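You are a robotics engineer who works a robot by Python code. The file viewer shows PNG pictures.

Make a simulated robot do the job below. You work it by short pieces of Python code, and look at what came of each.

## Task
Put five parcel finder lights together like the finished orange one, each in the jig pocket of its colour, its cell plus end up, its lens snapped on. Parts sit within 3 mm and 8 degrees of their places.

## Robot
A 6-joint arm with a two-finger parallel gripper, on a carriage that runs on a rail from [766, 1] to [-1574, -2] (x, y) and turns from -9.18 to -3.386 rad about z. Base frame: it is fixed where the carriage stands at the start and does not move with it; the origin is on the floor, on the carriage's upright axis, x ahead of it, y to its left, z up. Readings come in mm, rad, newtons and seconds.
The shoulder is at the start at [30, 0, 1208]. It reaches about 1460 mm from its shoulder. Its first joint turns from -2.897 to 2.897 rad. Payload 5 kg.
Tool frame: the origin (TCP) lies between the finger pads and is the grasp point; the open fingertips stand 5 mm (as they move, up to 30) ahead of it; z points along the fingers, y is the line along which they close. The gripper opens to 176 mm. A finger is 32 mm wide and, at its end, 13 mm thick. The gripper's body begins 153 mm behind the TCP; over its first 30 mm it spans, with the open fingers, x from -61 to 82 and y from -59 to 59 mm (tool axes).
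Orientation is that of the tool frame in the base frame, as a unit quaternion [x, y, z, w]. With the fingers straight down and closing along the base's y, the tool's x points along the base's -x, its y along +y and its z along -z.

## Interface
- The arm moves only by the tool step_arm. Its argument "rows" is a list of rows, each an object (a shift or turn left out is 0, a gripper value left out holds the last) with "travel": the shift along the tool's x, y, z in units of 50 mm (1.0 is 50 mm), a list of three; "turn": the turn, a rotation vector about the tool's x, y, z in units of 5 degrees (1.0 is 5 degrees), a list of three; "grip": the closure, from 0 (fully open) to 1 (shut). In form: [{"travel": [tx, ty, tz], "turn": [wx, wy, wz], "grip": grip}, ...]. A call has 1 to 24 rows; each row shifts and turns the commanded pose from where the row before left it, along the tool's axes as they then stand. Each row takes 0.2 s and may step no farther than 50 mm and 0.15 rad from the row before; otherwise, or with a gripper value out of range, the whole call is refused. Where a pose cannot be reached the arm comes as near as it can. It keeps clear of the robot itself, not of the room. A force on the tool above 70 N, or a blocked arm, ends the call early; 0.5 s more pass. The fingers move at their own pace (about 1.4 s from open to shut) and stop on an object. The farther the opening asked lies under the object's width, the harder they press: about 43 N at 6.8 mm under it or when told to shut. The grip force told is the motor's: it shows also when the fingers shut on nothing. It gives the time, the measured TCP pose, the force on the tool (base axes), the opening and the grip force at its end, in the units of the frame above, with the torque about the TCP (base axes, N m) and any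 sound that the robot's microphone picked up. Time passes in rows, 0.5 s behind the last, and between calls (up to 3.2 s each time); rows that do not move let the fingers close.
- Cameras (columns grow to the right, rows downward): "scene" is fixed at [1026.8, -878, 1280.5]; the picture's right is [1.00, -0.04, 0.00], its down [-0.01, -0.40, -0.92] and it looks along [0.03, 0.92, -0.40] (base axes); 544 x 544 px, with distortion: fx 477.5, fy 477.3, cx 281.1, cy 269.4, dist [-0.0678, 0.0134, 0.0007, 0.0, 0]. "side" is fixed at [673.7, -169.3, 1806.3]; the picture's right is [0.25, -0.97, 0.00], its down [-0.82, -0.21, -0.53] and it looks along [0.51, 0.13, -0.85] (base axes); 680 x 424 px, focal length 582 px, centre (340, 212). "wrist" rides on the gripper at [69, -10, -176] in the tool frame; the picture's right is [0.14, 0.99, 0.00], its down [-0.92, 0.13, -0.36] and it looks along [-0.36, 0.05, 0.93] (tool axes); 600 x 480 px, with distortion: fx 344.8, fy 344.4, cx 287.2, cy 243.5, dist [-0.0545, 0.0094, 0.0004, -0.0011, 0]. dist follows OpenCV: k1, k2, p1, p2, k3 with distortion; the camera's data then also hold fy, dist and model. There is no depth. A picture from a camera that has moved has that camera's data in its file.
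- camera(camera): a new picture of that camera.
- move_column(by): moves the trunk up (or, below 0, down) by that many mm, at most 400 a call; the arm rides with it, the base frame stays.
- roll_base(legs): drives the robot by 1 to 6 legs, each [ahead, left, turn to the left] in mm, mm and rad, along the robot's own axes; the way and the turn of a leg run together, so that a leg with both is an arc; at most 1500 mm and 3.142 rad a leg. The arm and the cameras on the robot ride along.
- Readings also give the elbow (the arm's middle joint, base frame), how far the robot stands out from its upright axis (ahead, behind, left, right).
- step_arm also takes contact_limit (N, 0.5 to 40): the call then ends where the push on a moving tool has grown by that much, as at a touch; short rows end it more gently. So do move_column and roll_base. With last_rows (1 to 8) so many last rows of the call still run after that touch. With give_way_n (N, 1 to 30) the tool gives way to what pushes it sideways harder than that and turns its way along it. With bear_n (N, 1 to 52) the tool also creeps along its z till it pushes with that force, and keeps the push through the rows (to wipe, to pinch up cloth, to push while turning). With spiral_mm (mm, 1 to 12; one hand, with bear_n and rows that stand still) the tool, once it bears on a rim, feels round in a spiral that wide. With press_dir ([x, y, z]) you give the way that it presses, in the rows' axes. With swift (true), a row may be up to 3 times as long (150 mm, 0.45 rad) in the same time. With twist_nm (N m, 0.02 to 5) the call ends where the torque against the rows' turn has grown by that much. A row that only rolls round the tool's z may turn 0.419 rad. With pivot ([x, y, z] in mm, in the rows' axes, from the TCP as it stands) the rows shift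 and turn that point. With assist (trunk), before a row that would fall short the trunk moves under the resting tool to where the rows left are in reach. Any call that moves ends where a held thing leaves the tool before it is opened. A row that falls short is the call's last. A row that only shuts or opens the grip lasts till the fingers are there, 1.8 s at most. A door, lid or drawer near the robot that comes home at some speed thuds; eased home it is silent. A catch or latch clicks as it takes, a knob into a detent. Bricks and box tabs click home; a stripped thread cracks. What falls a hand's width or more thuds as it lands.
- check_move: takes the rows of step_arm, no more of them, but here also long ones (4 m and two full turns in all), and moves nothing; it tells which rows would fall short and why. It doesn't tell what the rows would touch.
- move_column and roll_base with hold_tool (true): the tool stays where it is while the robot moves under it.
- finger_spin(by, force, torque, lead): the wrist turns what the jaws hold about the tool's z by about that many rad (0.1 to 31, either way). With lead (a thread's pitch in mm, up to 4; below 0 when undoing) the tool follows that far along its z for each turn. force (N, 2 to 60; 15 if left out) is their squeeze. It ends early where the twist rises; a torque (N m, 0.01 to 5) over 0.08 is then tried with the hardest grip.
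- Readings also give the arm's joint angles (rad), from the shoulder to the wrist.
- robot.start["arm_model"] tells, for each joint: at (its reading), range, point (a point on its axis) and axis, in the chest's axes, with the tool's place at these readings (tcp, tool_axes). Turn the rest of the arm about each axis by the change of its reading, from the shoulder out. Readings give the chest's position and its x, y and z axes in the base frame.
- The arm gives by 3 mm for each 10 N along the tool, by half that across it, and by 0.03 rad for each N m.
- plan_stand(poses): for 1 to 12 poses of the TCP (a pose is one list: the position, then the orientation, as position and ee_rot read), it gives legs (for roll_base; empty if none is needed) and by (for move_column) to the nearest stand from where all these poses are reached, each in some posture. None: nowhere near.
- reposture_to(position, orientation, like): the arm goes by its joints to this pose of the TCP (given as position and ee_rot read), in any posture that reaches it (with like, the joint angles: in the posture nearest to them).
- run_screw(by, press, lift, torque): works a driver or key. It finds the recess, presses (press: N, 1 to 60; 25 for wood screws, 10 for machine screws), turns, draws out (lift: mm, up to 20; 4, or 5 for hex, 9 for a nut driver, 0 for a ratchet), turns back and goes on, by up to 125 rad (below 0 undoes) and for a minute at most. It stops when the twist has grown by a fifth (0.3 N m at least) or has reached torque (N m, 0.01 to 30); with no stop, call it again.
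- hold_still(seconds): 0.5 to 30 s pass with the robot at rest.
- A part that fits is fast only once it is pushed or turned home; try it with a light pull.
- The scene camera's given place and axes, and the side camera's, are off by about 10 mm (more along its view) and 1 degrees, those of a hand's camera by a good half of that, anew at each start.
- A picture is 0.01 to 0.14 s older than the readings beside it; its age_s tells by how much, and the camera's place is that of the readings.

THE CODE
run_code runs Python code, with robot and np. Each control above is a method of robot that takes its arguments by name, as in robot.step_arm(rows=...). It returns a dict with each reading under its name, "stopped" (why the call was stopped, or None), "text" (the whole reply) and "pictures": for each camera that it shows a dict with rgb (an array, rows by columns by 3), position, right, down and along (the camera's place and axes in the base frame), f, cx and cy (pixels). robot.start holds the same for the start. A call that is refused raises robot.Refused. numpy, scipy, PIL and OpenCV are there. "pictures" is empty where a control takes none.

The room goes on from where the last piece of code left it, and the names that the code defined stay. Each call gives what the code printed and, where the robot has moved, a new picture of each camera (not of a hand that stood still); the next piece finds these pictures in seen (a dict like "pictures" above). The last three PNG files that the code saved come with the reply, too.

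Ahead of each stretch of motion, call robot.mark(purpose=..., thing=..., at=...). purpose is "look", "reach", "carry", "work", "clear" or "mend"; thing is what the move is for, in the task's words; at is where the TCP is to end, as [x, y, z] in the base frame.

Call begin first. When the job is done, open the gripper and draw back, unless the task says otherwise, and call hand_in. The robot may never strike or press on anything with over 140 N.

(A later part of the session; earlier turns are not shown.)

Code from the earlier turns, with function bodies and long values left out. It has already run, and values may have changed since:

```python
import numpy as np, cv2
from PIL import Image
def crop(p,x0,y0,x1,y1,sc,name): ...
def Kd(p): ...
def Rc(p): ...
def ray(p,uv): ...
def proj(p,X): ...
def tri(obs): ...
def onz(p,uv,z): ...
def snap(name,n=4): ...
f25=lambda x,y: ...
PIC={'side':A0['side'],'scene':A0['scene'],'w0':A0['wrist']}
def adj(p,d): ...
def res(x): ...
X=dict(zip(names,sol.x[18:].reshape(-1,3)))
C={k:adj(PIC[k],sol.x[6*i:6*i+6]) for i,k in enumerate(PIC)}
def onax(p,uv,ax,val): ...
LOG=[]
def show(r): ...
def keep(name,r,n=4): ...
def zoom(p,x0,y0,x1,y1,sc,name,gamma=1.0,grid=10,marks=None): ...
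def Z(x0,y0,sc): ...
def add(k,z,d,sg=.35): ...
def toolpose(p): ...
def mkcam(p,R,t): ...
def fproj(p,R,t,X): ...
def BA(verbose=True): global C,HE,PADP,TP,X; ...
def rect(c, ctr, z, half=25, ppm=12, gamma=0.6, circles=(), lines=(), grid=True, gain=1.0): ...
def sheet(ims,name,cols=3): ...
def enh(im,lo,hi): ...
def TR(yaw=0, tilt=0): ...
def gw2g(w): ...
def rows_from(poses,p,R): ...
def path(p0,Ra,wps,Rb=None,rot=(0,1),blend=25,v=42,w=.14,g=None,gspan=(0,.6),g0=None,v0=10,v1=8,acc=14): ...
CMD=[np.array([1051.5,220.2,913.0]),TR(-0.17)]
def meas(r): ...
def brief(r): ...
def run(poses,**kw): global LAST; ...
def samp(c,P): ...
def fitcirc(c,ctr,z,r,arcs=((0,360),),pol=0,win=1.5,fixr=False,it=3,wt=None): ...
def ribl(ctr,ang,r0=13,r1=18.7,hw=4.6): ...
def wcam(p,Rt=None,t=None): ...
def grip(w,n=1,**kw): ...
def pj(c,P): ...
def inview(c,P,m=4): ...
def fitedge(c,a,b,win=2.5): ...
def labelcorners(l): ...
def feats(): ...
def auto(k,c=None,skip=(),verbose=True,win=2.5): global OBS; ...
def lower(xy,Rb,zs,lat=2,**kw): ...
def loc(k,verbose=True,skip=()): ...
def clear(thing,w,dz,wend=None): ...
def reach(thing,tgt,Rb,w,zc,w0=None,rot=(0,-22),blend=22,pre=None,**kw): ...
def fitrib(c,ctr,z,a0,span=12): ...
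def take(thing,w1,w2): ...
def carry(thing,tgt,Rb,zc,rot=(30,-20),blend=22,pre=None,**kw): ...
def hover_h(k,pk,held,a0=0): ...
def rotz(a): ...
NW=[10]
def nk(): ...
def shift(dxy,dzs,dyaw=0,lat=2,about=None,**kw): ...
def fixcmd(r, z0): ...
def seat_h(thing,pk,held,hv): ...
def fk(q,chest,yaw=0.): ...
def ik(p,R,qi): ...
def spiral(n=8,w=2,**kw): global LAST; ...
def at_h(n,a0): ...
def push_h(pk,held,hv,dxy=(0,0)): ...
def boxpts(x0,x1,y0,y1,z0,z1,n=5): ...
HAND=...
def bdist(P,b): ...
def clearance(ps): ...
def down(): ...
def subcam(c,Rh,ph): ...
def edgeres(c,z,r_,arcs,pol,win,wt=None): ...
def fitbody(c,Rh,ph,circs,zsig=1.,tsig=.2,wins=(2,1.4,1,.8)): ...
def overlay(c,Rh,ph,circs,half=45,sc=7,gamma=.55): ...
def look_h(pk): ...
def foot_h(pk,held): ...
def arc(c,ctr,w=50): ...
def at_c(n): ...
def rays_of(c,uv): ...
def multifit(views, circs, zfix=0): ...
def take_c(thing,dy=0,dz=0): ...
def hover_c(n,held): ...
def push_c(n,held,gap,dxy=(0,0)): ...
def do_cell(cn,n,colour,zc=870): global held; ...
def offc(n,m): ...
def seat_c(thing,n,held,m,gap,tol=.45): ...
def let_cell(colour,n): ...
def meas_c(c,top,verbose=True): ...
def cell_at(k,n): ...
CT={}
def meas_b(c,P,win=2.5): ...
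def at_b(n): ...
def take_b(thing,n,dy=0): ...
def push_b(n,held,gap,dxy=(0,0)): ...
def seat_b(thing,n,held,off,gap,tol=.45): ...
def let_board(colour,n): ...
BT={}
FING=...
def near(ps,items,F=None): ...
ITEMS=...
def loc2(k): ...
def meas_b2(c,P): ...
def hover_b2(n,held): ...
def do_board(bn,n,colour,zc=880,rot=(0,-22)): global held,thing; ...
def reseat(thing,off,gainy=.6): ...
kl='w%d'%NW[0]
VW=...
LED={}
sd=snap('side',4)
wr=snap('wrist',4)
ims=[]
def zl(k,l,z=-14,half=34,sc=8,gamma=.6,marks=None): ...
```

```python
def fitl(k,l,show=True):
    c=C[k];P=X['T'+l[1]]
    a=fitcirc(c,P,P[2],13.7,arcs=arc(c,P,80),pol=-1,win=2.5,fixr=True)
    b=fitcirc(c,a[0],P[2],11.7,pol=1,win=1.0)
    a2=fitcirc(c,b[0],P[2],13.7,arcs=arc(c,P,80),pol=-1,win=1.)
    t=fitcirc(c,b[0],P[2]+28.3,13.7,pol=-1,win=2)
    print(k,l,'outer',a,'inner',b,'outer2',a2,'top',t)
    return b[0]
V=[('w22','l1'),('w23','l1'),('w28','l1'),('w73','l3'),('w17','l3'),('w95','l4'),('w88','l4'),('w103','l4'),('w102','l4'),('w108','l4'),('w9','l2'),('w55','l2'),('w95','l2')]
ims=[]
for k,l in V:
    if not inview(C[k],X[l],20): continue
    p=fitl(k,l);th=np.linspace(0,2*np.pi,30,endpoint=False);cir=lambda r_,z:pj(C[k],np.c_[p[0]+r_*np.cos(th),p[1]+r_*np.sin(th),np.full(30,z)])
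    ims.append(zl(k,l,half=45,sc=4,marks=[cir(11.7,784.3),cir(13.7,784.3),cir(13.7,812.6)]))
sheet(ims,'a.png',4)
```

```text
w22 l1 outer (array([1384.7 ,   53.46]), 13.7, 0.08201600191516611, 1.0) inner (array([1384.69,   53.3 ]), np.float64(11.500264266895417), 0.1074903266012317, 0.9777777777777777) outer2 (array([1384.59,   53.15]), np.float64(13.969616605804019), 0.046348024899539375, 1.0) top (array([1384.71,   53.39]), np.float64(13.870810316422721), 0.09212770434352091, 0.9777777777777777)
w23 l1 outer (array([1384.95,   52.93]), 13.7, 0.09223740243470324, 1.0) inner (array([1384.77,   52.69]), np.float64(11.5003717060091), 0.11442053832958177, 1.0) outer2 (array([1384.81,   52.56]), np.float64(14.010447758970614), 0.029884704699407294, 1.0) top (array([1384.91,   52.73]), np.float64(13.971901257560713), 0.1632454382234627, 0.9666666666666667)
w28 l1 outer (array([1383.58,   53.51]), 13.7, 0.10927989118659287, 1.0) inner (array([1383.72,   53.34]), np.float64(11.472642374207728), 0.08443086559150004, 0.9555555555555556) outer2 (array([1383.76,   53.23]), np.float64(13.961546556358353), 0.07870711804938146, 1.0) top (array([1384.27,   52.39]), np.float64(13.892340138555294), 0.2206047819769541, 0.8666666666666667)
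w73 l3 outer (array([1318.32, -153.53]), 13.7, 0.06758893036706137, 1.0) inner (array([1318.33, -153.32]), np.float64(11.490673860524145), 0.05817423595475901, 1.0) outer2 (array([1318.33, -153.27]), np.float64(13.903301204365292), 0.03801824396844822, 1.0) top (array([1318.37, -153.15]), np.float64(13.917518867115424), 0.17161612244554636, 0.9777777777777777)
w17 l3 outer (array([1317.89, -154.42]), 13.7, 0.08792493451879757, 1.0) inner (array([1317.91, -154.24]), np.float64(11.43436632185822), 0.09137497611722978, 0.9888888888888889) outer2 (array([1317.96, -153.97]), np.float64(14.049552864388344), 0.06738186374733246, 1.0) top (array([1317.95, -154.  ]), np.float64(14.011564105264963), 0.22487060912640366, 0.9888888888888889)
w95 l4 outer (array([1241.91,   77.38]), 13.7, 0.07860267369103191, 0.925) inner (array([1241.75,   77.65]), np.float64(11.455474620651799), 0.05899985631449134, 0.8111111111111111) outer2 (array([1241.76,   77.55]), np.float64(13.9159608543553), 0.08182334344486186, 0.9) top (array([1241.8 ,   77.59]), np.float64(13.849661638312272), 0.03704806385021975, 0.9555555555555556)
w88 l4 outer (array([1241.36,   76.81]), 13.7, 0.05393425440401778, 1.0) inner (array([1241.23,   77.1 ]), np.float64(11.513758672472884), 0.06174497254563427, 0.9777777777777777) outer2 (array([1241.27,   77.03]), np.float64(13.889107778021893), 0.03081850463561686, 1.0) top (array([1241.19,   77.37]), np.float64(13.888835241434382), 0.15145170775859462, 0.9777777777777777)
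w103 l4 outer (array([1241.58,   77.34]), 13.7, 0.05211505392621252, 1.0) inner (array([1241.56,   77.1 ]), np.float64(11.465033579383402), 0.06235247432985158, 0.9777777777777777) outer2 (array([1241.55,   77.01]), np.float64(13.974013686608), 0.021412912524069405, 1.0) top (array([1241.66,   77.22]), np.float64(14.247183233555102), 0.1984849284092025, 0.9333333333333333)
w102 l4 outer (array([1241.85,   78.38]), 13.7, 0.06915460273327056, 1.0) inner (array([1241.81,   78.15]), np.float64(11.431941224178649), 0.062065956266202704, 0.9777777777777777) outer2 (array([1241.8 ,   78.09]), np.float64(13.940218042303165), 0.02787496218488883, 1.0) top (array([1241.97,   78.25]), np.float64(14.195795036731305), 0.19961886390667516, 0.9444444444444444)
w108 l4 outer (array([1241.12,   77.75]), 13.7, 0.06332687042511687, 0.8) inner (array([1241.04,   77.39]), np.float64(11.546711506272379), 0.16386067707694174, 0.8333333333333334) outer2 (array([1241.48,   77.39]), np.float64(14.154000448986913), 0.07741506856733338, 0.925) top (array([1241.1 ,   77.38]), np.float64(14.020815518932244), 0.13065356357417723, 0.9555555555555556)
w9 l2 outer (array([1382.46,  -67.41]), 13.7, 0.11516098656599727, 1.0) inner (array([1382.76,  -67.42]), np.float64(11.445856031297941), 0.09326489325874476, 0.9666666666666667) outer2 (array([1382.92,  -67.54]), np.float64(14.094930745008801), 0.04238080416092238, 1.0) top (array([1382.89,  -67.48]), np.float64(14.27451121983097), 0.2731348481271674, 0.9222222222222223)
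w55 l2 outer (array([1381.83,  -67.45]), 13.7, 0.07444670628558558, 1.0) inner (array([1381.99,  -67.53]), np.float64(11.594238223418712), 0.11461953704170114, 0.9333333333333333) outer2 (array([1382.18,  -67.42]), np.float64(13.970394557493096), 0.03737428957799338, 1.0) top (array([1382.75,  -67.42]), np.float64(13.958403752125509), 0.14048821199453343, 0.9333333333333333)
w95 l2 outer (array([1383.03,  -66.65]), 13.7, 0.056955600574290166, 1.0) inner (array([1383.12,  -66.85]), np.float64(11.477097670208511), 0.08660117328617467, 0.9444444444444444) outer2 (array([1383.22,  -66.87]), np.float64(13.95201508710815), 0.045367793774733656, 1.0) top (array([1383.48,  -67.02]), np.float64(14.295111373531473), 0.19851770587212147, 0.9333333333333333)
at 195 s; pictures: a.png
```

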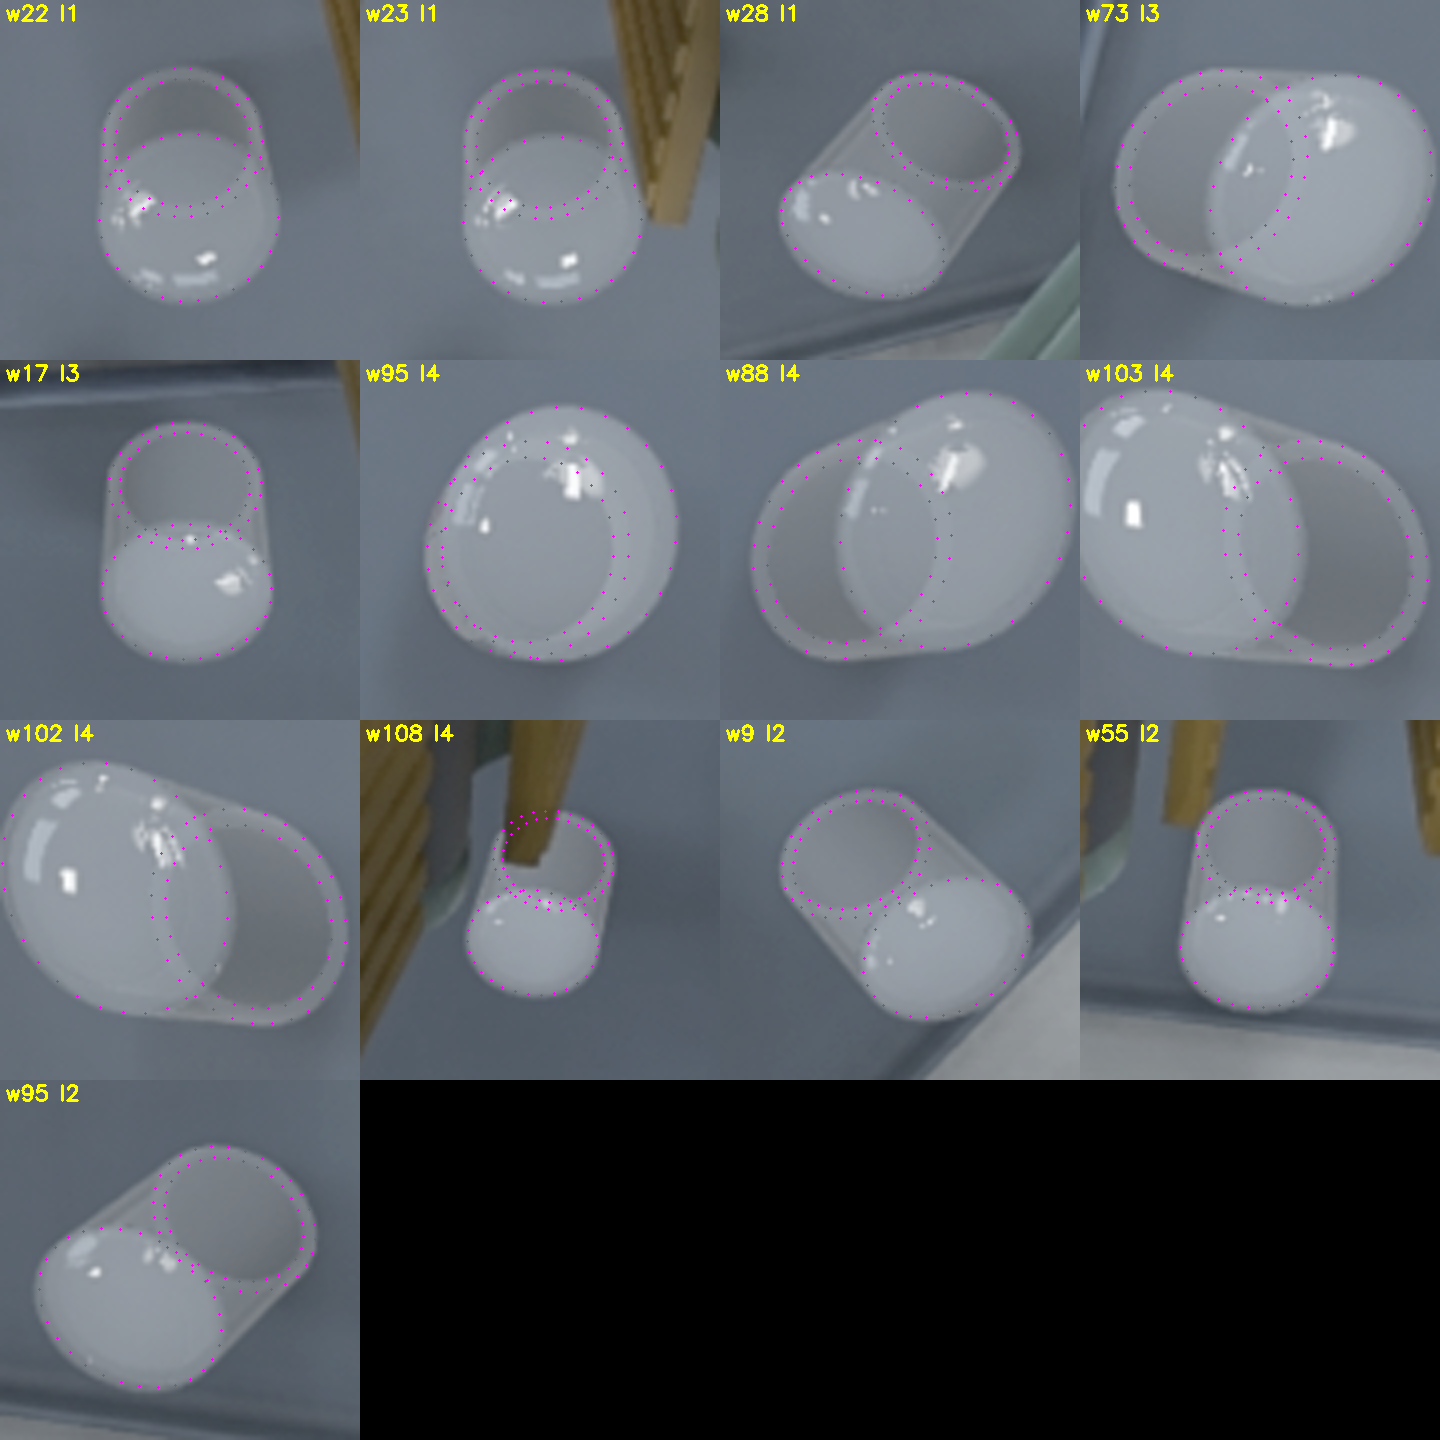

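```python
for l,p in {'1':(1384.5,53.0),'2':(1382.9,-67.3),'3':(1318.2,-153.6),'4':(1241.5,77.4)}.items():
    X['T'+l][:2]=p;X['l'+l][:2]=p
print(BT,LED,CT,sep='\n')
ims=[]
for k in ['w49','w37','w36','w34','w55','w80','w81','w15']:
    p=fitl(k,'l5');cir=lambda r_,z:pj(C[k],np.c_[p[0]+r_*np.cos(th),p[1]+r_*np.sin(th),np.full(30,z)])
    ims.append(zl(k,'l5',half=45,sc=4,marks=[cir(11.5,780.6),cir(13.9,808.9)]))
sheet(ims,'a.png',4)
print(CMD,LAST['position'],LAST['grip_width'])
print(FING.min(0),FING.max(0),HAND.min(0),HAND.max(0))
```

```text
{'in_pur': array([1110.92, -177.47,  834.  ]), 'in_grn': array([1110.83,  -33.37,  834.  ]), 'in_yel': array([1111.55,   38.64,  834.  ]), 'in_red': array([1110.47,  110.63,  834.  ])}
{'in_pur': array([1111.09, -177.43,  836.55]), 'in_blu': array([1111.43, -106.43,  836.56]), 'in_grn': array([1110.93,  -33.32,  836.57]), 'in_yel': array([1111.68,   38.72,  836.51])}
{'in_red': array([1110.65,  110.6 ,  826.7 ]), 'in_yel': array([1112.  ,   38.64,  826.7 ]), 'in_grn': array([1110.92,  -33.11,  826.7 ]), 'in_blu': array([1111.6 , -105.92,  826.7 ]), 'in_pur': array([1111.21, -176.89,  826.7 ])}
w49 l5 outer (array([1158.7 ,   12.74]), 13.7, 0.058675206956556814, 1.0) inner (array([1158.67,   12.3 ]), np.float64(12.117128313664786), 0.12740943823169015, 0.8888888888888888) outer2 (array([1158.71,   12.84]), np.float64(13.77665967754848), 0.04770109263393074, 1.0) top (array([1158.76,   13.01]), np.float64(13.830022077800201), 0.12858253368987782, 0.9777777777777777)
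w37 l5 outer (array([1158.5 ,   13.77]), 13.7, 0.07347405778401495, 0.775) inner (array([1158.16,   14.16]), np.float64(11.972625247990548), 0.16519910795281945, 0.8333333333333334) outer2 (array([1158.45,   13.95]), np.float64(13.535069026111197), 0.07020436365216831, 0.775) top (array([1158.53,   13.79]), np.float64(13.823989474777813), 0.08229045024518555, 0.9444444444444444)
w36 l5 outer (array([1158.47,   13.8 ]), 13.7, 0.07557483089301975, 0.775) inner (array([1158.04,   14.17]), np.float64(12.086183534175694), 0.1951386216698463, 0.8555555555555555) outer2 (array([1158.46,   13.44]), np.float64(14.019302117323148), 0.05560475933934761, 0.775) top (array([1158.52,   13.83]), np.float64(13.822900906910611), 0.07248274706071633, 0.9777777777777777)
w34 l5 outer (array([1160.34,   12.25]), 13.7, 0.2413864783454418, 0.7) inner (array([1160.14,   12.51]), np.float64(11.545293210310295), 0.28349443804202323, 0.4777777777777778) outer2 (array([1160.06,   12.41]), np.float64(13.391864576751345), 0.19057876640791882, 0.625) top (array([1160.81,   11.22]), np.float64(13.087599146831113), 0.28454285446527017, 0.6)
w55 l5 outer (array([1158.15,   12.78]), 13.7, 0.0779807810052855, 1.0) inner (array([1158.39,   12.36]), np.float64(12.263824468820415), 0.11663101989892688, 0.9111111111111111) outer2 (array([1158.04,   13.  ]), np.float64(13.889262597602947), 0.05641795337746025, 1.0) top (array([1158.05,   13.22]), np.float64(14.093459623793636), 0.15394309519477112, 0.9555555555555556)
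w80 l5 outer (array([1159.16,   15.03]), 13.7, 0.19578725576643485, 0.875) inner (array([1159.38,   14.74]), np.float64(11.9720308233327), 0.23789199531446492, 0.8444444444444444) outer2 (array([1159.82,   14.36]), np.float64(13.073571643750197), 0.09806867978806366, 0.825) top (array([1158.98,   13.02]), np.float64(13.889616309795464), 0.1441771977483688, 0.8)
w81 l5 outer (array([1159.1 ,   15.02]), 13.7, 0.2185801577144444, 0.85) inner (array([1159.36,   14.83]), np.float64(11.838461295642029), 0.2806650324373061, 0.8) outer2 (array([1159.72,   14.46]), np.float64(13.114188795934062), 0.11923754363642303, 0.875) top (array([1158.98,   13.1 ]), np.float64(13.841257925943905), 0.11861143727532131, 0.8)
w15 l5 outer (array([1157.98,   16.74]), 13.7, 0.32301293090972116, 0.75) inner (array([1157.74,   17.4 ]), np.float64(11.508782288301804), 0.317812262340583, 0.6555555555555556) outer2 (array([1158.09,   16.82]), np.float64(13.758843192399674), 0.14637061266600782, 0.65) top (array([1157.31,   18.31]), np.float64(13.46208747121646), 0.2644547621243074, 0.6)
[array([1110.78,  110.68,  875.29]), array([[-1., -0., -0.],
       [ 0.,  1., -0.],
       [-0.,  0., -1.]])] [1109.4, 110.2, 874.4] 34.3
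[-20. -46. -90.] [20.  46.  28.3] [ -67.    -61.65 -380.  ] [  96.     61.67 -153.  ]
at 195 s; pictures: a.png
```

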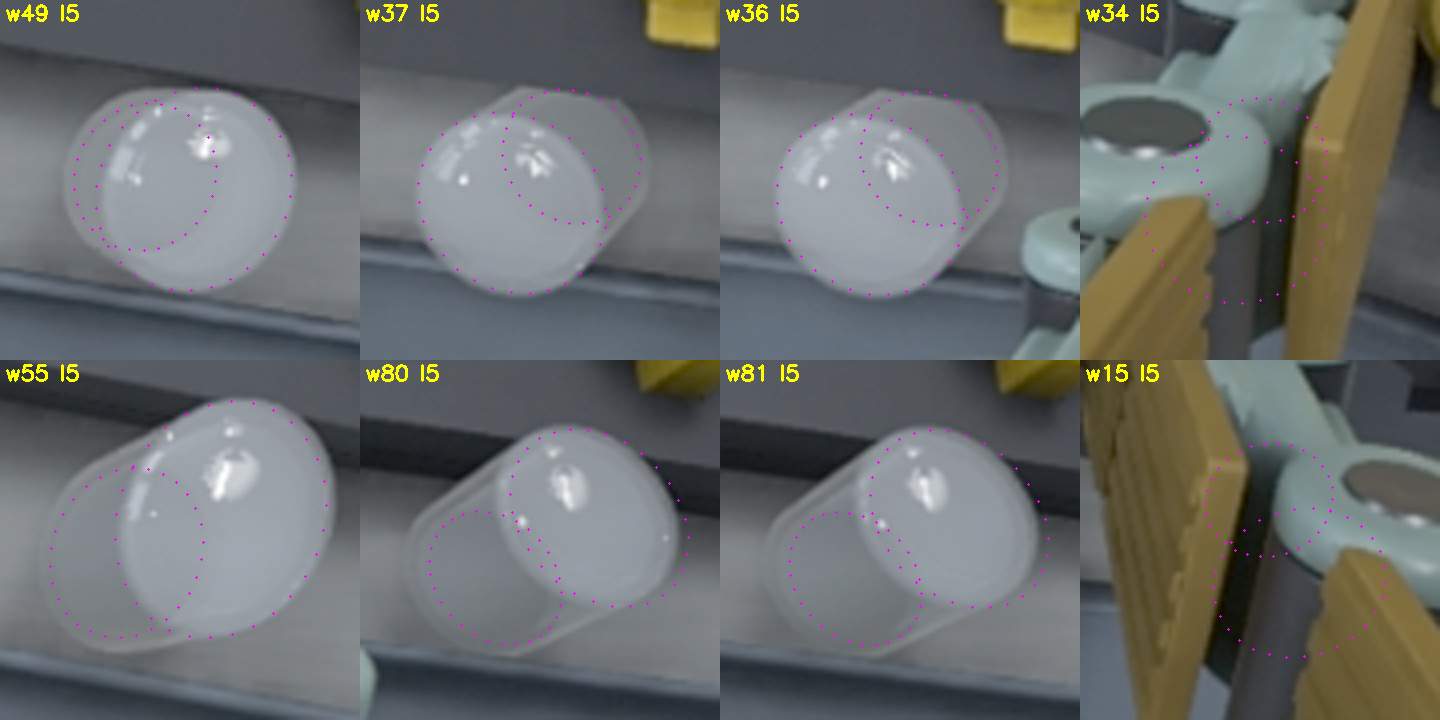

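```python
X['T5'][:2]=X['l5'][:2]=(1158.6,13.2)
HL=28.3
def meas_l(c,P,win=2.5,v=True):
    # P: foot centre guess
    t=fitcirc(c,P,P[2]+HL,13.9,arcs=[(120,240),(-60,60)],pol=-1,win=win,fixr=True)
    a=fitcirc(c,t[0],P[2],13.9,arcs=arc(c,P,60),pol=-1,win=1.2,fixr=True)
    b=fitcirc(c,t[0],P[2],11.5,arcs=[(120,240),(-60,60)],pol=1,win=1.2,fixr=True)
    if v: print('top',t,'outer',a,'inner',b)
    return t[0],a[0],b[0]
def show_l(c,P,extra=(),half=52,sc=7,gamma=.6):
    th=np.linspace(0,2*np.pi,30,endpoint=False);cir=lambda p,r_,z:pj(c,np.c_[p[0]+r_*np.cos(th),p[1]+r_*np.sin(th),np.full(30,z)])
    u,v=pj(c,np.array(P)+[0,0,8])[0].astype(int)
    return [zoom(c,u-half,v-half,u+half,v+half,sc,None,gamma),zoom(c,u-half,v-half,u+half,v+half,sc,None,gamma,marks=[cir(P,11.5,P[2]),cir(P,13.9,P[2]),cir(P,13.9,P[2]+HL)]+[cir(*e) for e in extra])]
def look_l(l):
    k=nk();p=keep(k,LAST);TP[k]=toolpose(p);c=C[k]=wcam(p);Rt,t=TP[k];P=X['T'+l[1]].copy();m=meas_l(c,P);P[:2]=(m[0]+m[2])/2
    h=Rt.T@(P-t);print(k,'lens',P,'tcp',t,'in hand',h);sheet(show_l(c,P),'a.png',2);return h
r=reach('lens',X['T4']+[1.0,0.2,5+28.3],TR(0),38,872,blend=26)
h=look_l('l4')
```

```text
8 every row is in reach
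t 196.8 pos [1239.8   77.5  819.2] err [-2.7 -0.1  1.6] rot err(deg) [0. 0. 0.] {'stopped': None, 'wrist_force': [-0.2, -0.8, -0.2], 'grip_width': 38.6, 'grip_force': 0.1, "joints allow a turn about the tool's z of": [2.793, -3.142]} M [0.06, -0.04, -0.01] trunk -45.0
top (array([1241.74,   77.07]), 13.9, 0.06412208304068923, 0.9666666666666667) outer (array([1241.54,   76.98]), 13.9, 0.035232632177296, 1.0) inner (array([1241.64,   76.99]), 11.5, 0.04972825796658764, 1.0)
w109 lens [1241.69   77.03  784.3 ] tcp [1239.68   78.16  818.39] in hand [-2.05 -1.15 34.09]
at 197 s; pictures: scene, wrist, side, a.png
```

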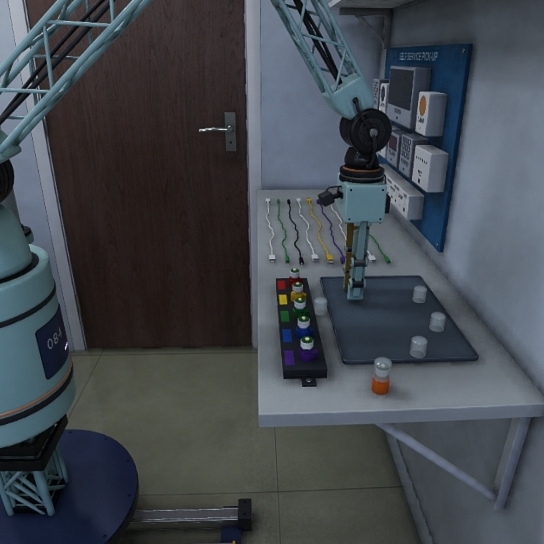

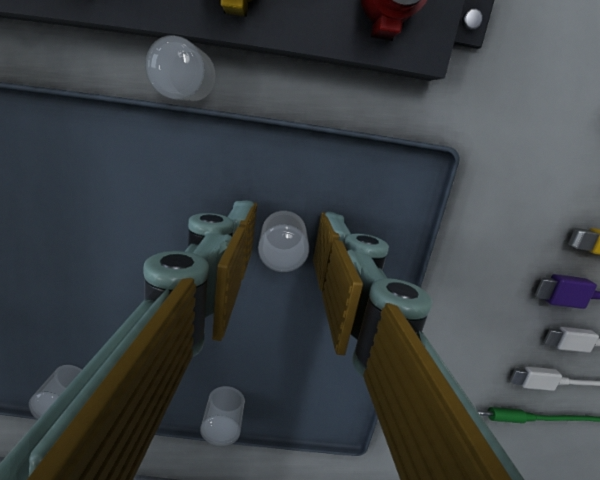

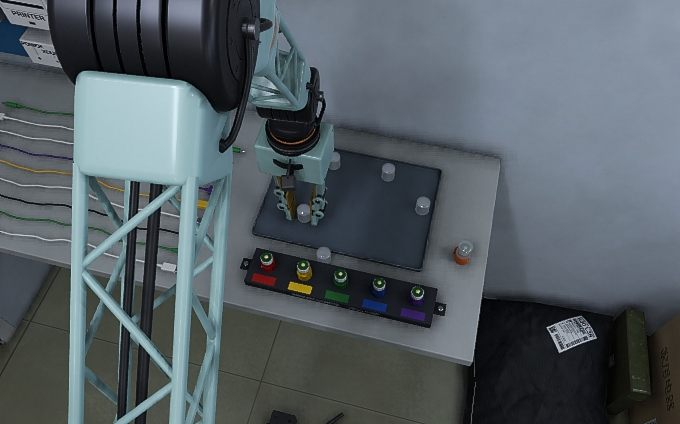

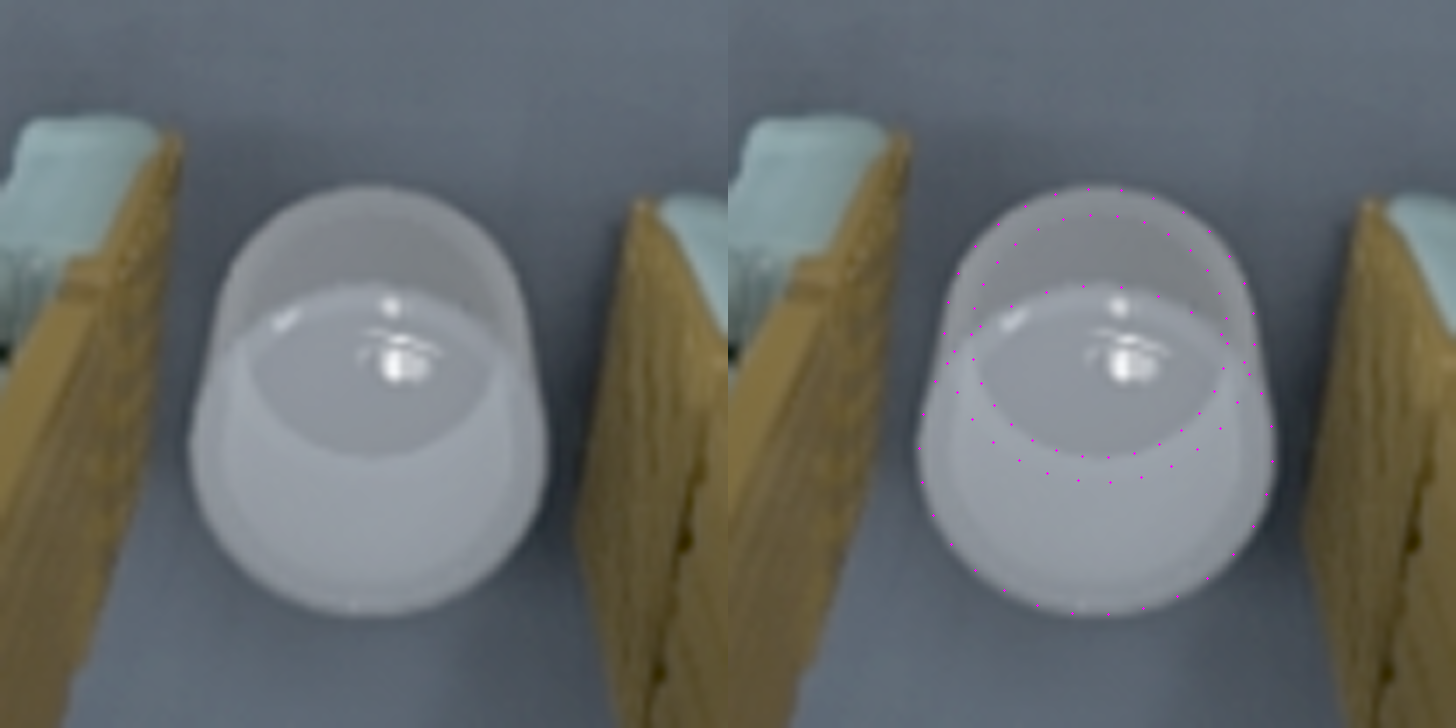

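```python
r=take('lens',28,20.5)
held=look_l('l4')
```

```text
t 197.7 pos [1239.9   77.6  819.2] err [-2.6 -0.   1.6] rot err(deg) [0. 0. 0.] {'stopped': None, 'wrist_force': [0.6, 0.4, -0.3], 'mean force': [-0.27, -0.04, 0.87], 'grip_width': 27.8, 'grip_force': 41.2, "joints allow a turn about the tool's z of": [2.793, -3.142]} M [0.0, 0.02, -0.01] trunk -45.0
top (array([1241.66,   78.16]), 13.9, 0.07489429576868467, 0.9833333333333333) outer (array([1241.45,   78.03]), 13.9, 0.03664173760202161, 1.0) inner (array([1241.53,   78.03]), 11.5, 0.06152310958683671, 1.0)
w110 lens [1241.59   78.09  784.3 ] tcp [1239.83   78.28  818.41] in hand [-1.8  -0.21 34.11]
at 198 s; pictures: scene, wrist, side, a.png
```

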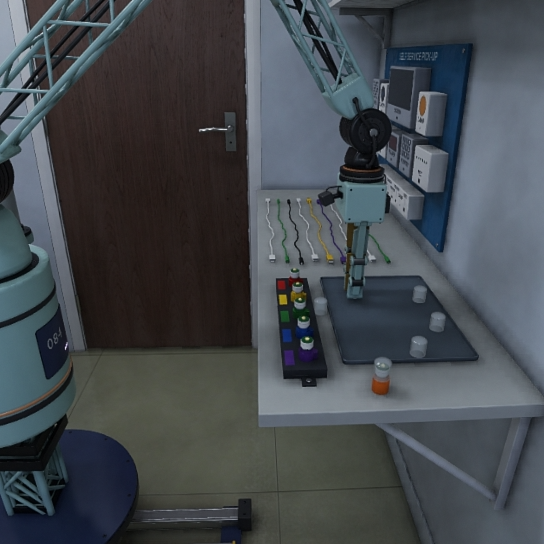

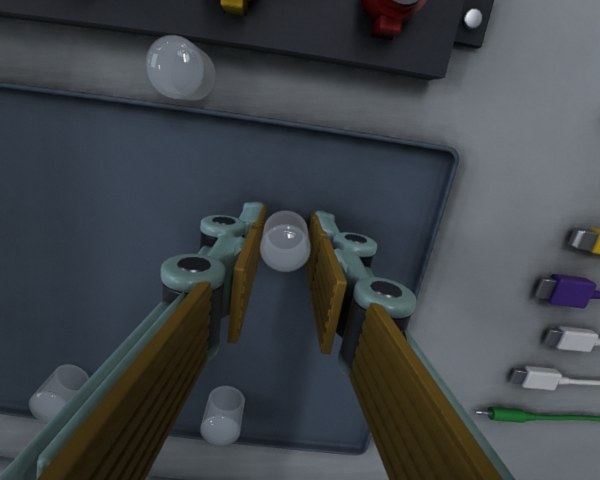

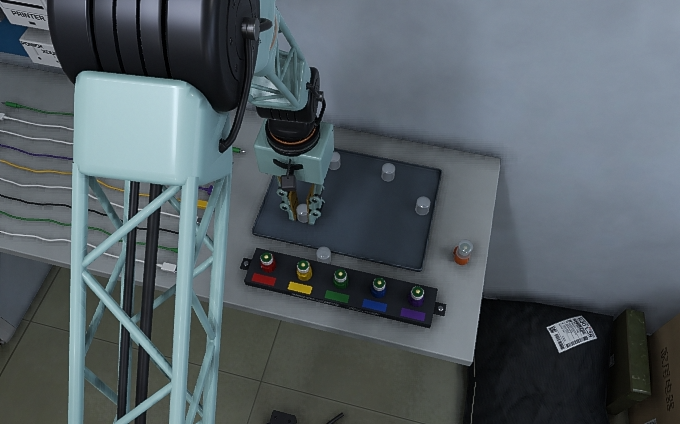

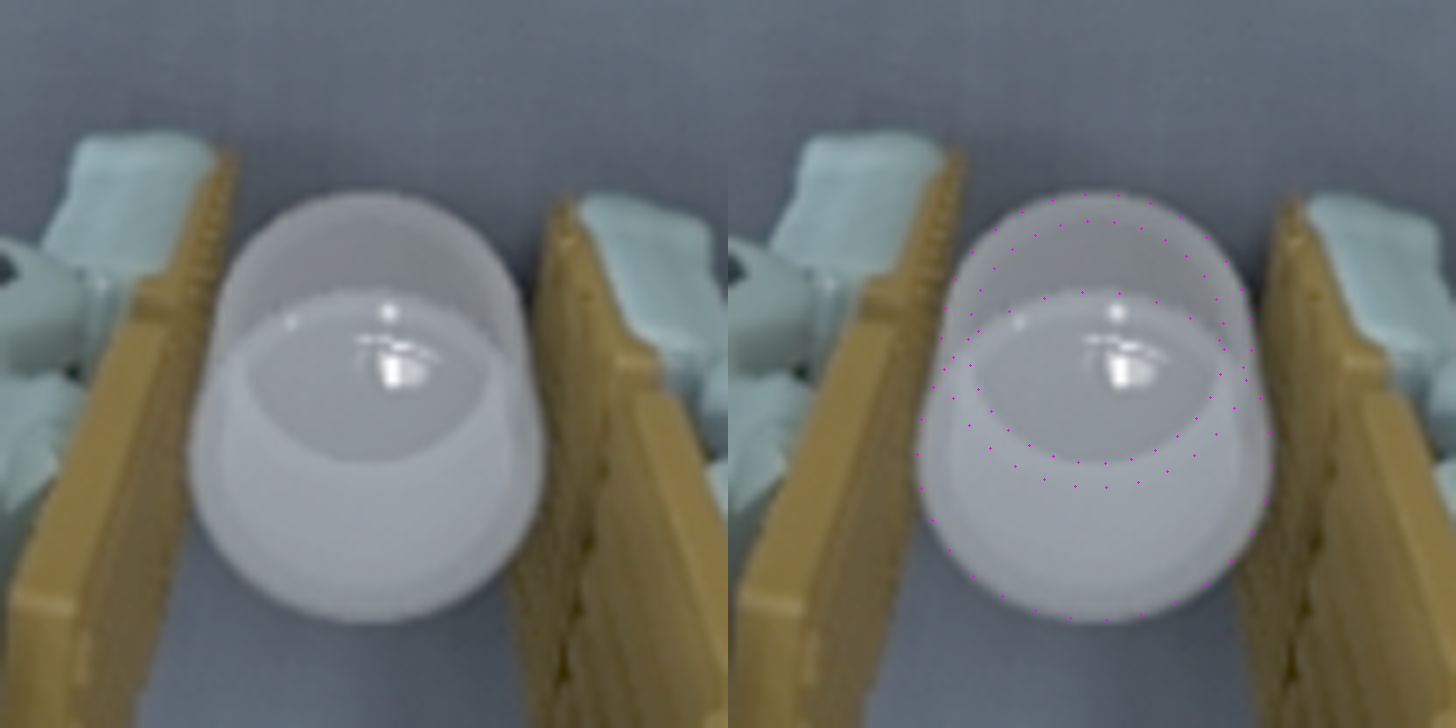

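```python
for cm,R_,r_ in LOG[-36:]:
    print(cm,np.array(r_['position'])-cm,r_['grip_width'],r_['stopped'] and 'stop')
for k in ['w%d'%i for i in range(89,109)]:
    if k in TP: print(k,TP[k][1],TP[k][1]-PIC[k]['tcp'])
```

```text
[1111.95 -176.65  860.33] [ 0.25 -0.05 -0.33] 22.0 None
[1111.95 -176.65  852.6 ] [-0.45  0.95  3.5 ] 22.0 stop
[1111.95 -176.65  874.87] [ 0.15 -0.05  0.13] 34.5 None
[1171.4  -100.66  822.82] [ 0.9  -1.24  1.18] 34.5 None
[1170.71 -100.15  813.61] [-0.71 -1.25 -0.51] 34.5 None
[1170.71 -100.15  813.61] [-0.81 -1.25 -0.41] 21.5 None
[1122.84 -105.86  863.6 ] [-0.54 -0.04 -0.2 ] 21.5 None
[1123.19 -106.1   861.94] [ 0.31  0.2  -0.34] 21.5 None
[1122.9  -106.1   861.51] [ 0.5  -0.5   0.49] 21.5 None
[1122.73 -106.1   854.34] [ 0.47 -0.4   2.26] 21.5 stop
[1122.73 -106.1   880.08] [-1.03  0.6   0.62] 33.4 None
[1345.69    4.34  816.39] [-0.69  0.16  2.81] 35.8 None
[1345.69    4.34  816.39] [-0.89  0.06  2.31] 21.6 None
[1110.44  -32.99  863.34] [-0.14 -2.01  1.76] 21.6 None
[1111.06  -32.59  861.28] [-0.76  1.99  0.02] 21.6 None
[1110.82  -33.14  861.28] [0.38 0.64 1.82] 21.6 None
[1110.82  -33.14  853.26] [-0.82  0.64  4.24] 21.6 stop
[1110.82  -33.14  876.53] [-0.32  0.84  0.27] 34.3 None
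[1323.56   63.48  816.25] [ 0.84  0.02 -0.45] 36.0 None
[1323.56   63.48  816.25] [ 0.74  0.02 -0.75] 21.8 None
[1112.54   38.73  860.87] [ 0.86  1.57 -0.17] 21.8 None
[1111.82   38.73  859.36] [ 0.58  1.17 -0.46] 21.8 None
[1112.04   38.73  852.02] [ 0.16 -0.63  5.58] 21.8 stop
[1113.29   38.73  859.59] [-0.19 -0.03  0.91] 21.8 None
[1113.29   38.73  851.41] [0.21 1.47 2.59] 21.8 stop
[1113.29   38.73  873.22] [-0.69  0.17  0.58] 33.6 None
[1318.53  204.3   819.97] [-0.73  0.7   0.93] 30.4 None
[1318.53  204.3   811.32] [-0.83 -1.    0.88] 30.4 None
[1318.53  204.3   811.32] [-0.93 -1.    0.78] 21.7 None
[1109.92  110.87  862.07] [-2.02 -1.47 -0.27] 21.7 None
[1110.78  111.23  860.86] [-1.28 -0.23  0.54] 21.7 None
[1110.78  110.91  859.56] [-1.28  0.19  0.84] 21.7 None
[1110.78  110.68  851.44] [-1.88  0.42  3.56] 21.7 stop
[1110.78  110.68  875.29] [-1.38 -0.48 -0.89] 34.3 None
[1242.5   77.6  817.6] [-2.7 -0.1  1.6] 38.6 None
[1242.5   77.6  817.6] [-2.6 -0.   1.6] 27.8 None
w89 [1109.04  -33.65  864.06] [-1.26  1.35 -1.04]
w90 [1110.5   -32.03  861.64] [ 0.2  -1.43  0.34]
w91 [1110.37  -33.07  861.86] [-0.83 -0.57 -1.24]
w92 [1110.18  -33.02  856.53] [ 0.18 -0.52 -0.97]
w93 [1110.57  -32.11  876.28] [ 0.07  0.19 -0.52]
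w94 [1324.5    63.3   815.77] [ 0.1  -0.2  -0.03]
w95 [1324.36   63.3   815.52] [ 0.06 -0.2   0.02]
w96 [1113.53   39.03  860.95] [ 0.13 -1.27  0.25]
w97 [1111.73   39.09  858.7 ] [-0.67 -0.81 -0.2 ]
w98 [1110.71   39.06  858.19] [-1.49  0.96  0.59]
w99 [1112.67   38.98  859.55] [-0.43  0.28 -0.95]
w100 [1112.29   39.06  853.22] [-1.21 -1.14 -0.78]
w101 [1112.55   38.94  873.72] [-0.05  0.04 -0.08]
w102 [1317.7   204.84  820.62] [-0.1  -0.16 -0.28]
w103 [1317.2   203.35  812.04] [-0.4   0.05 -0.06]
w104 [1108.39  110.17  861.39] [ 0.49  0.77 -0.41]
w105 [1109.46  111.31  861.51] [-0.04  0.31  0.11]
w106 [1109.53  111.36  860.29] [ 0.03  0.26 -0.11]
w107 [1109.6   110.66  855.29] [ 0.7  -0.44  0.29]
w108 [1109.22  110.55  875.84] [-0.18  0.35  1.44]
at 198 s; pictures: none, as the robot has not moved
```

```python
BT['in_blu']=np.array([1111.3,-106.45,834.]);ZB=835.0
def hover_l(n,held,ctr=None):
    k=nk();keep(k,LAST);c=loc(k,False);Rt,t=TP[k];P=t+Rt@held;m=meas_l(c,P,1.2);gap=P[2]-ZB
    print('gap %.1f'%gap,'lens by grip',P,'top-grip',m[0]-P[:2],'outer-grip',m[1]-P[:2],'inner-grip',m[2]-P[:2],'board',BT[n][:2],'off',BT[n][:2]-P[:2])
    sheet(show_l(c,P,extra=[(BT[n],10.1,834.15)]),'a.png',2)
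    return BT[n][:2]-P[:2],gap,k,P
tg=np.r_[BT['in_red'][:2],ZB+4.5]-TR(0)@held+[1.2,.2,0]
r=carry('lens',tg,TR(0),896,blend=30)
off,gap,k,P=hover_l('in_red',held)
```

```text
9 every row is in reach
t 199.9 pos [1108.8  111.8  873.8] err [-1.08  0.76  0.19] rot err(deg) [0. 0. 0.] {'stopped': None, 'wrist_force': [0.8, -0.1, 0.3], 'grip_width': 27.8, 'grip_force': 40.7, "joints allow a turn about the tool's z of": [2.793, -3.142]} M [-0.01, -0.01, 0.02] trunk -45.0
w111 tcp [1108.17  111.8   873.4 ] corr [-0.22  0.25 -0.69] vs cmd [-1.71  0.76 -0.21] [0.05 0.08 0.06] n 12 cost 3.3
top (array([1109.91,  111.66]), 13.9, 0.0788222108162735, 0.9666666666666667) outer (array([1109.37,  111.21]), 13.9, 0.2019819210807361, 1.0) inner (array([1109.85,  111.49]), 11.5, 0.07711585979416391, 0.95)
gap 4.3 lens by grip [1109.92  111.62  839.29] top-grip [-0.02  0.04] outer-grip [-0.55 -0.41] inner-grip [-0.08 -0.13] board [1110.47  110.63] off [ 0.55 -0.99]
at 200 s; pictures: scene, wrist, side, a.png
```

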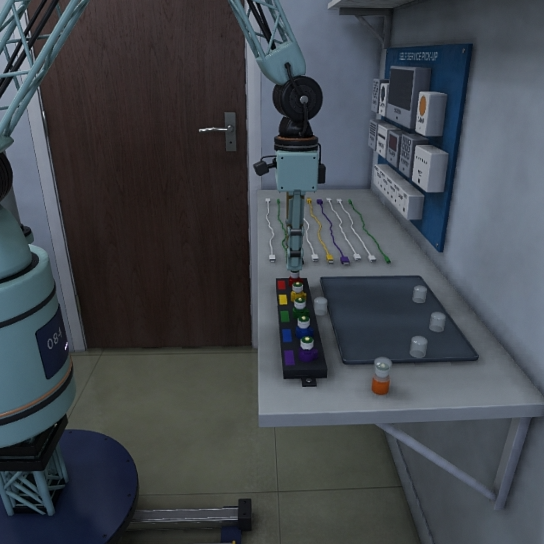

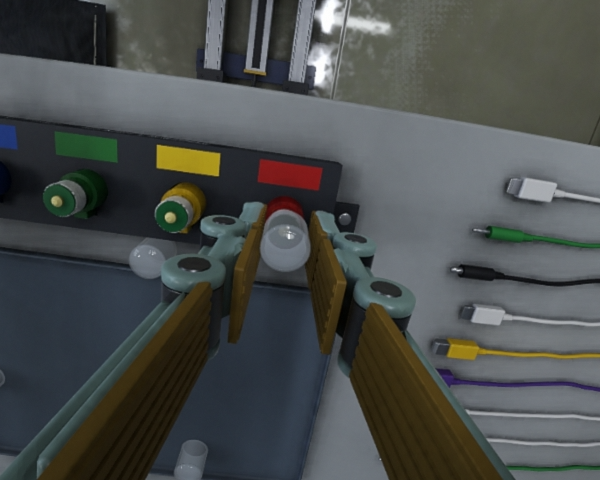

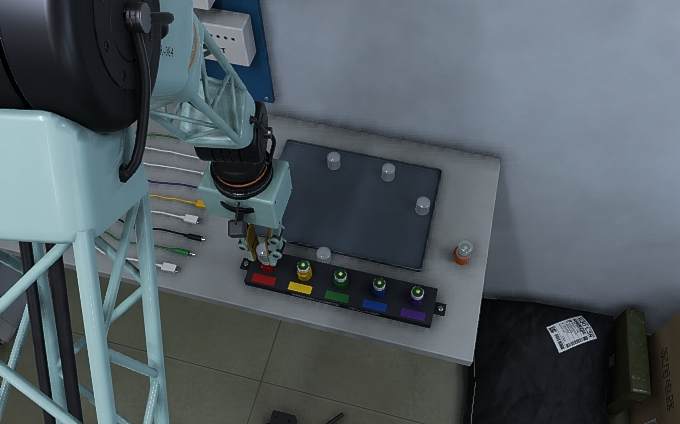

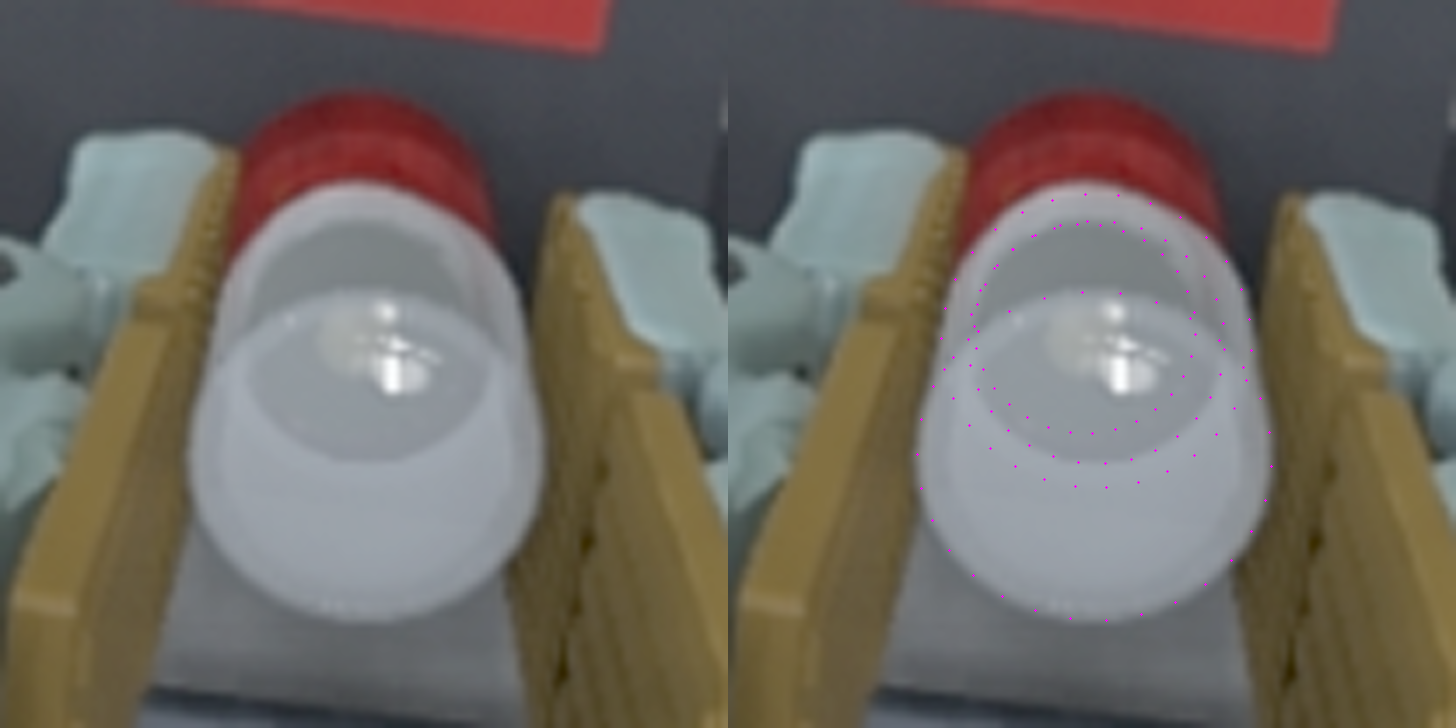

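```python
def thru(k,kref):
    c=dict(C[k]);a=C[k]['rgb'].astype(float);b=PIC[kref]['rgb'].astype(float)
    d=cv2.GaussianBlur(a-b,(0,0),.6);c['rgb']=np.clip(110+d*4,0,255).astype(np.uint8);return c
c=thru('w111','w110');n='in_red'
sheet([rect(c,BT[n],834.15,half=20,ppm=16,gamma=1,circles=[10.1,11.1]),rect(C['w111'],BT[n],834.15,half=20,ppm=16,circles=[10.1,11.1]),rect(C['w108'],BT[n],834.15,half=20,ppm=16,circles=[10.1,11.1]),rect(C['w108'],BT['in_yel'],834.15,half=20,ppm=16,circles=[10.1,11.1])],'a.png',2)
print(meas_b(C['w108'],BT[n],1.5))
for cc in (c,C['w111']):
    print(fitcirc(cc,BT[n],833.5,9.9,arcs=arc(cc,BT[n],65),pol=1,win=1.,fixr=True))
print(fitcirc(C['w108'],BT[n],833.5,9.9,arcs=arc(cc,BT[n],65),pol=1,win=1.,fixr=True))
```

```text
(array([1110.47,  110.63]), (array([1110.49,  110.63]), 10.05, 0.16224124129853656, 1.0), (array([1110.46,  110.63]), 9.9, 0.07920417581314432, 1.0), (array([1110.54,  110.61]), np.float64(3.675432838792133), 0.08409486679673628, 1.0))
(array([1110.03,  110.45]), 9.9, 0.09559589563166782, 1.0)
(array([1109.93,  110.46]), 9.9, 0.10542574269619998, 1.0)
(array([1110.43,  110.58]), 9.9, 0.05632733803943779, 1.0)
at 200 s; pictures: a.png
```

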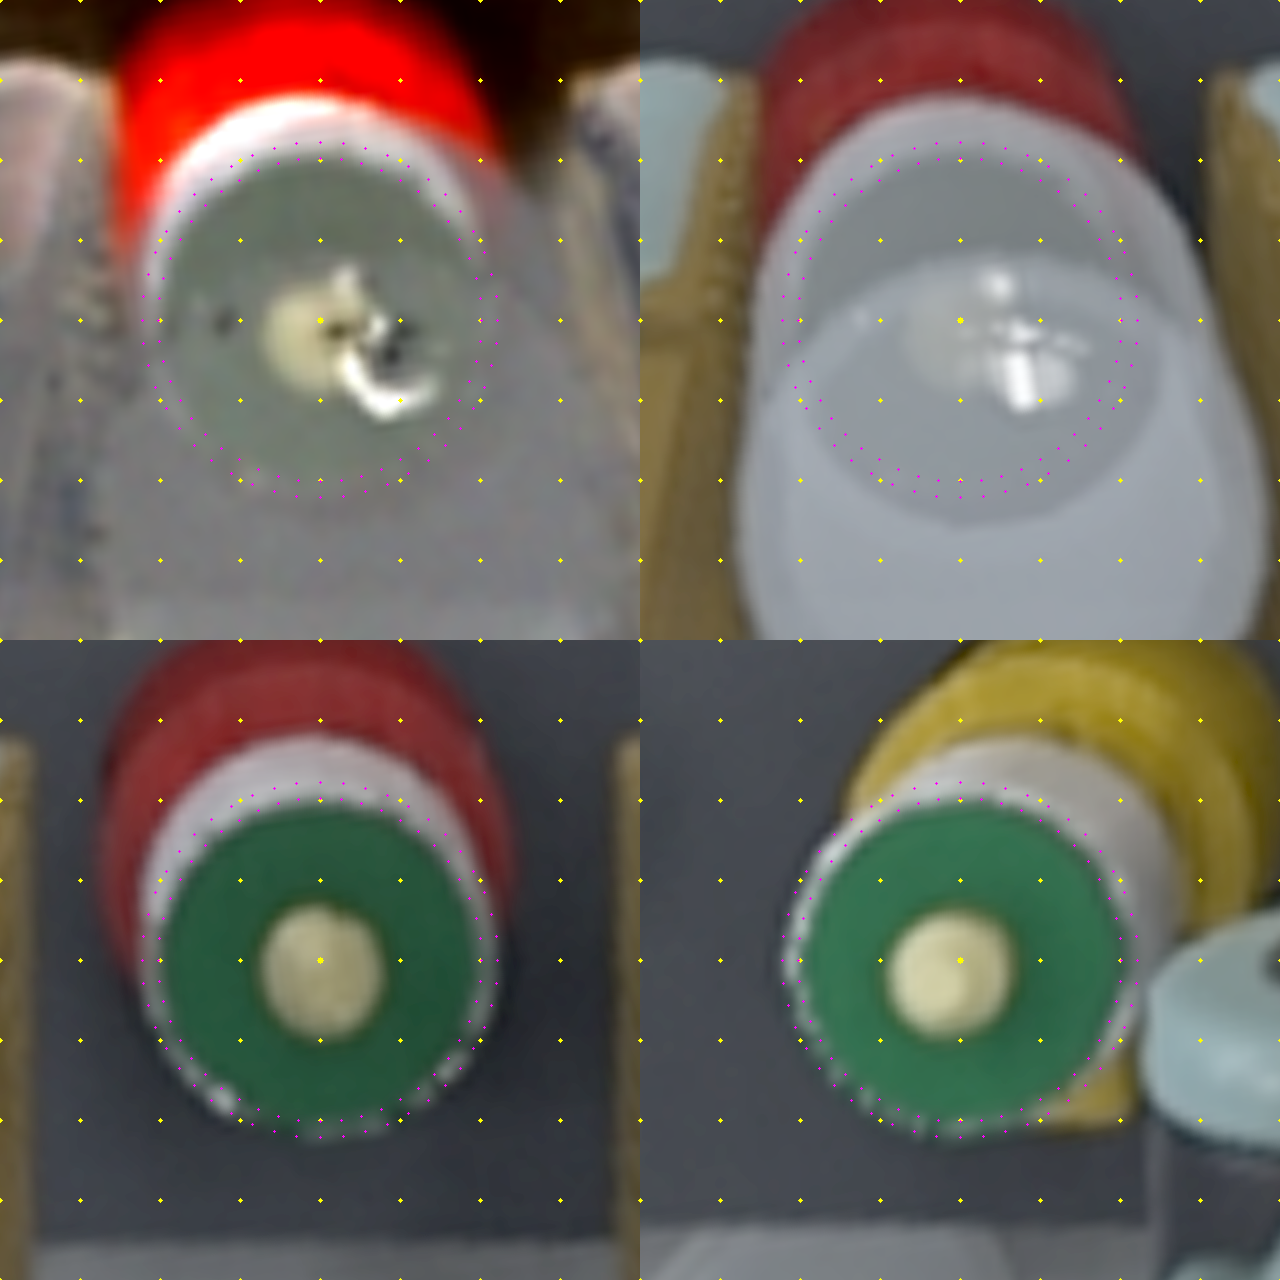

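```python
ZB=833.6
tg=CMD[0]+[.3,-.7,-3.6];robot.mark(purpose='carry',thing='lens',at=(CMD[0]+[.3,-.7,-26]).tolist())
r=shift([.3,-.7],[1.6,3.0,3.6])
off,gap,k,P=hover_l('in_red',held)
c=thru(k,'w110');print(fitcirc(c,BT[n],833.5,9.9,arcs=arc(c,BT[n],65),pol=1,win=1.,fixr=True))
sheet([rect(c,BT[n],834.15,half=20,ppm=16,gamma=1,circles=[10.1,11.1]),rect(C[k],P,P[2],half=20,ppm=16,circles=[11.5,13.9])],'b.png',2)
```

```text
t 200.8 pos [1109.1  110.4  870.1] err [-1.08  0.06  0.09] rot err(deg) [0. 0. 0.] {'stopped': None, 'wrist_force': [-0.3, 0.3, -0.3], 'grip_width': 27.8, 'grip_force': 40.8, "joints allow a turn about the tool's z of": [2.793, -3.142]} M [-0.03, -0.02, -0.01] trunk -45.0
w112 tcp [1109.01  110.12  870.11] corr [0.45 0.2  0.42] vs cmd [-1.17 -0.22  0.1 ] [0.03 0.03 0.05] n 13 cost 8.4
top (array([1110.75,  109.99]), 13.9, 0.0574427140840017, 0.9666666666666667) outer (array([1110.44,  109.89]), 13.9, 0.13168827018803686, 1.0) inner (array([1110.78,  109.87]), 11.5, 0.09219470817562492, 0.9666666666666667)
gap 2.4 lens by grip [1110.79  109.93  836.  ] top-grip [-0.04  0.06] outer-grip [-0.35 -0.04] inner-grip [-0.01 -0.06] board [1110.47  110.63] off [-0.32  0.7 ]
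(array([1109.87,  110.29]), 9.9, 0.058056973839121895, 1.0)
at 201 s; pictures: scene, wrist, side, a.png, b.png
```

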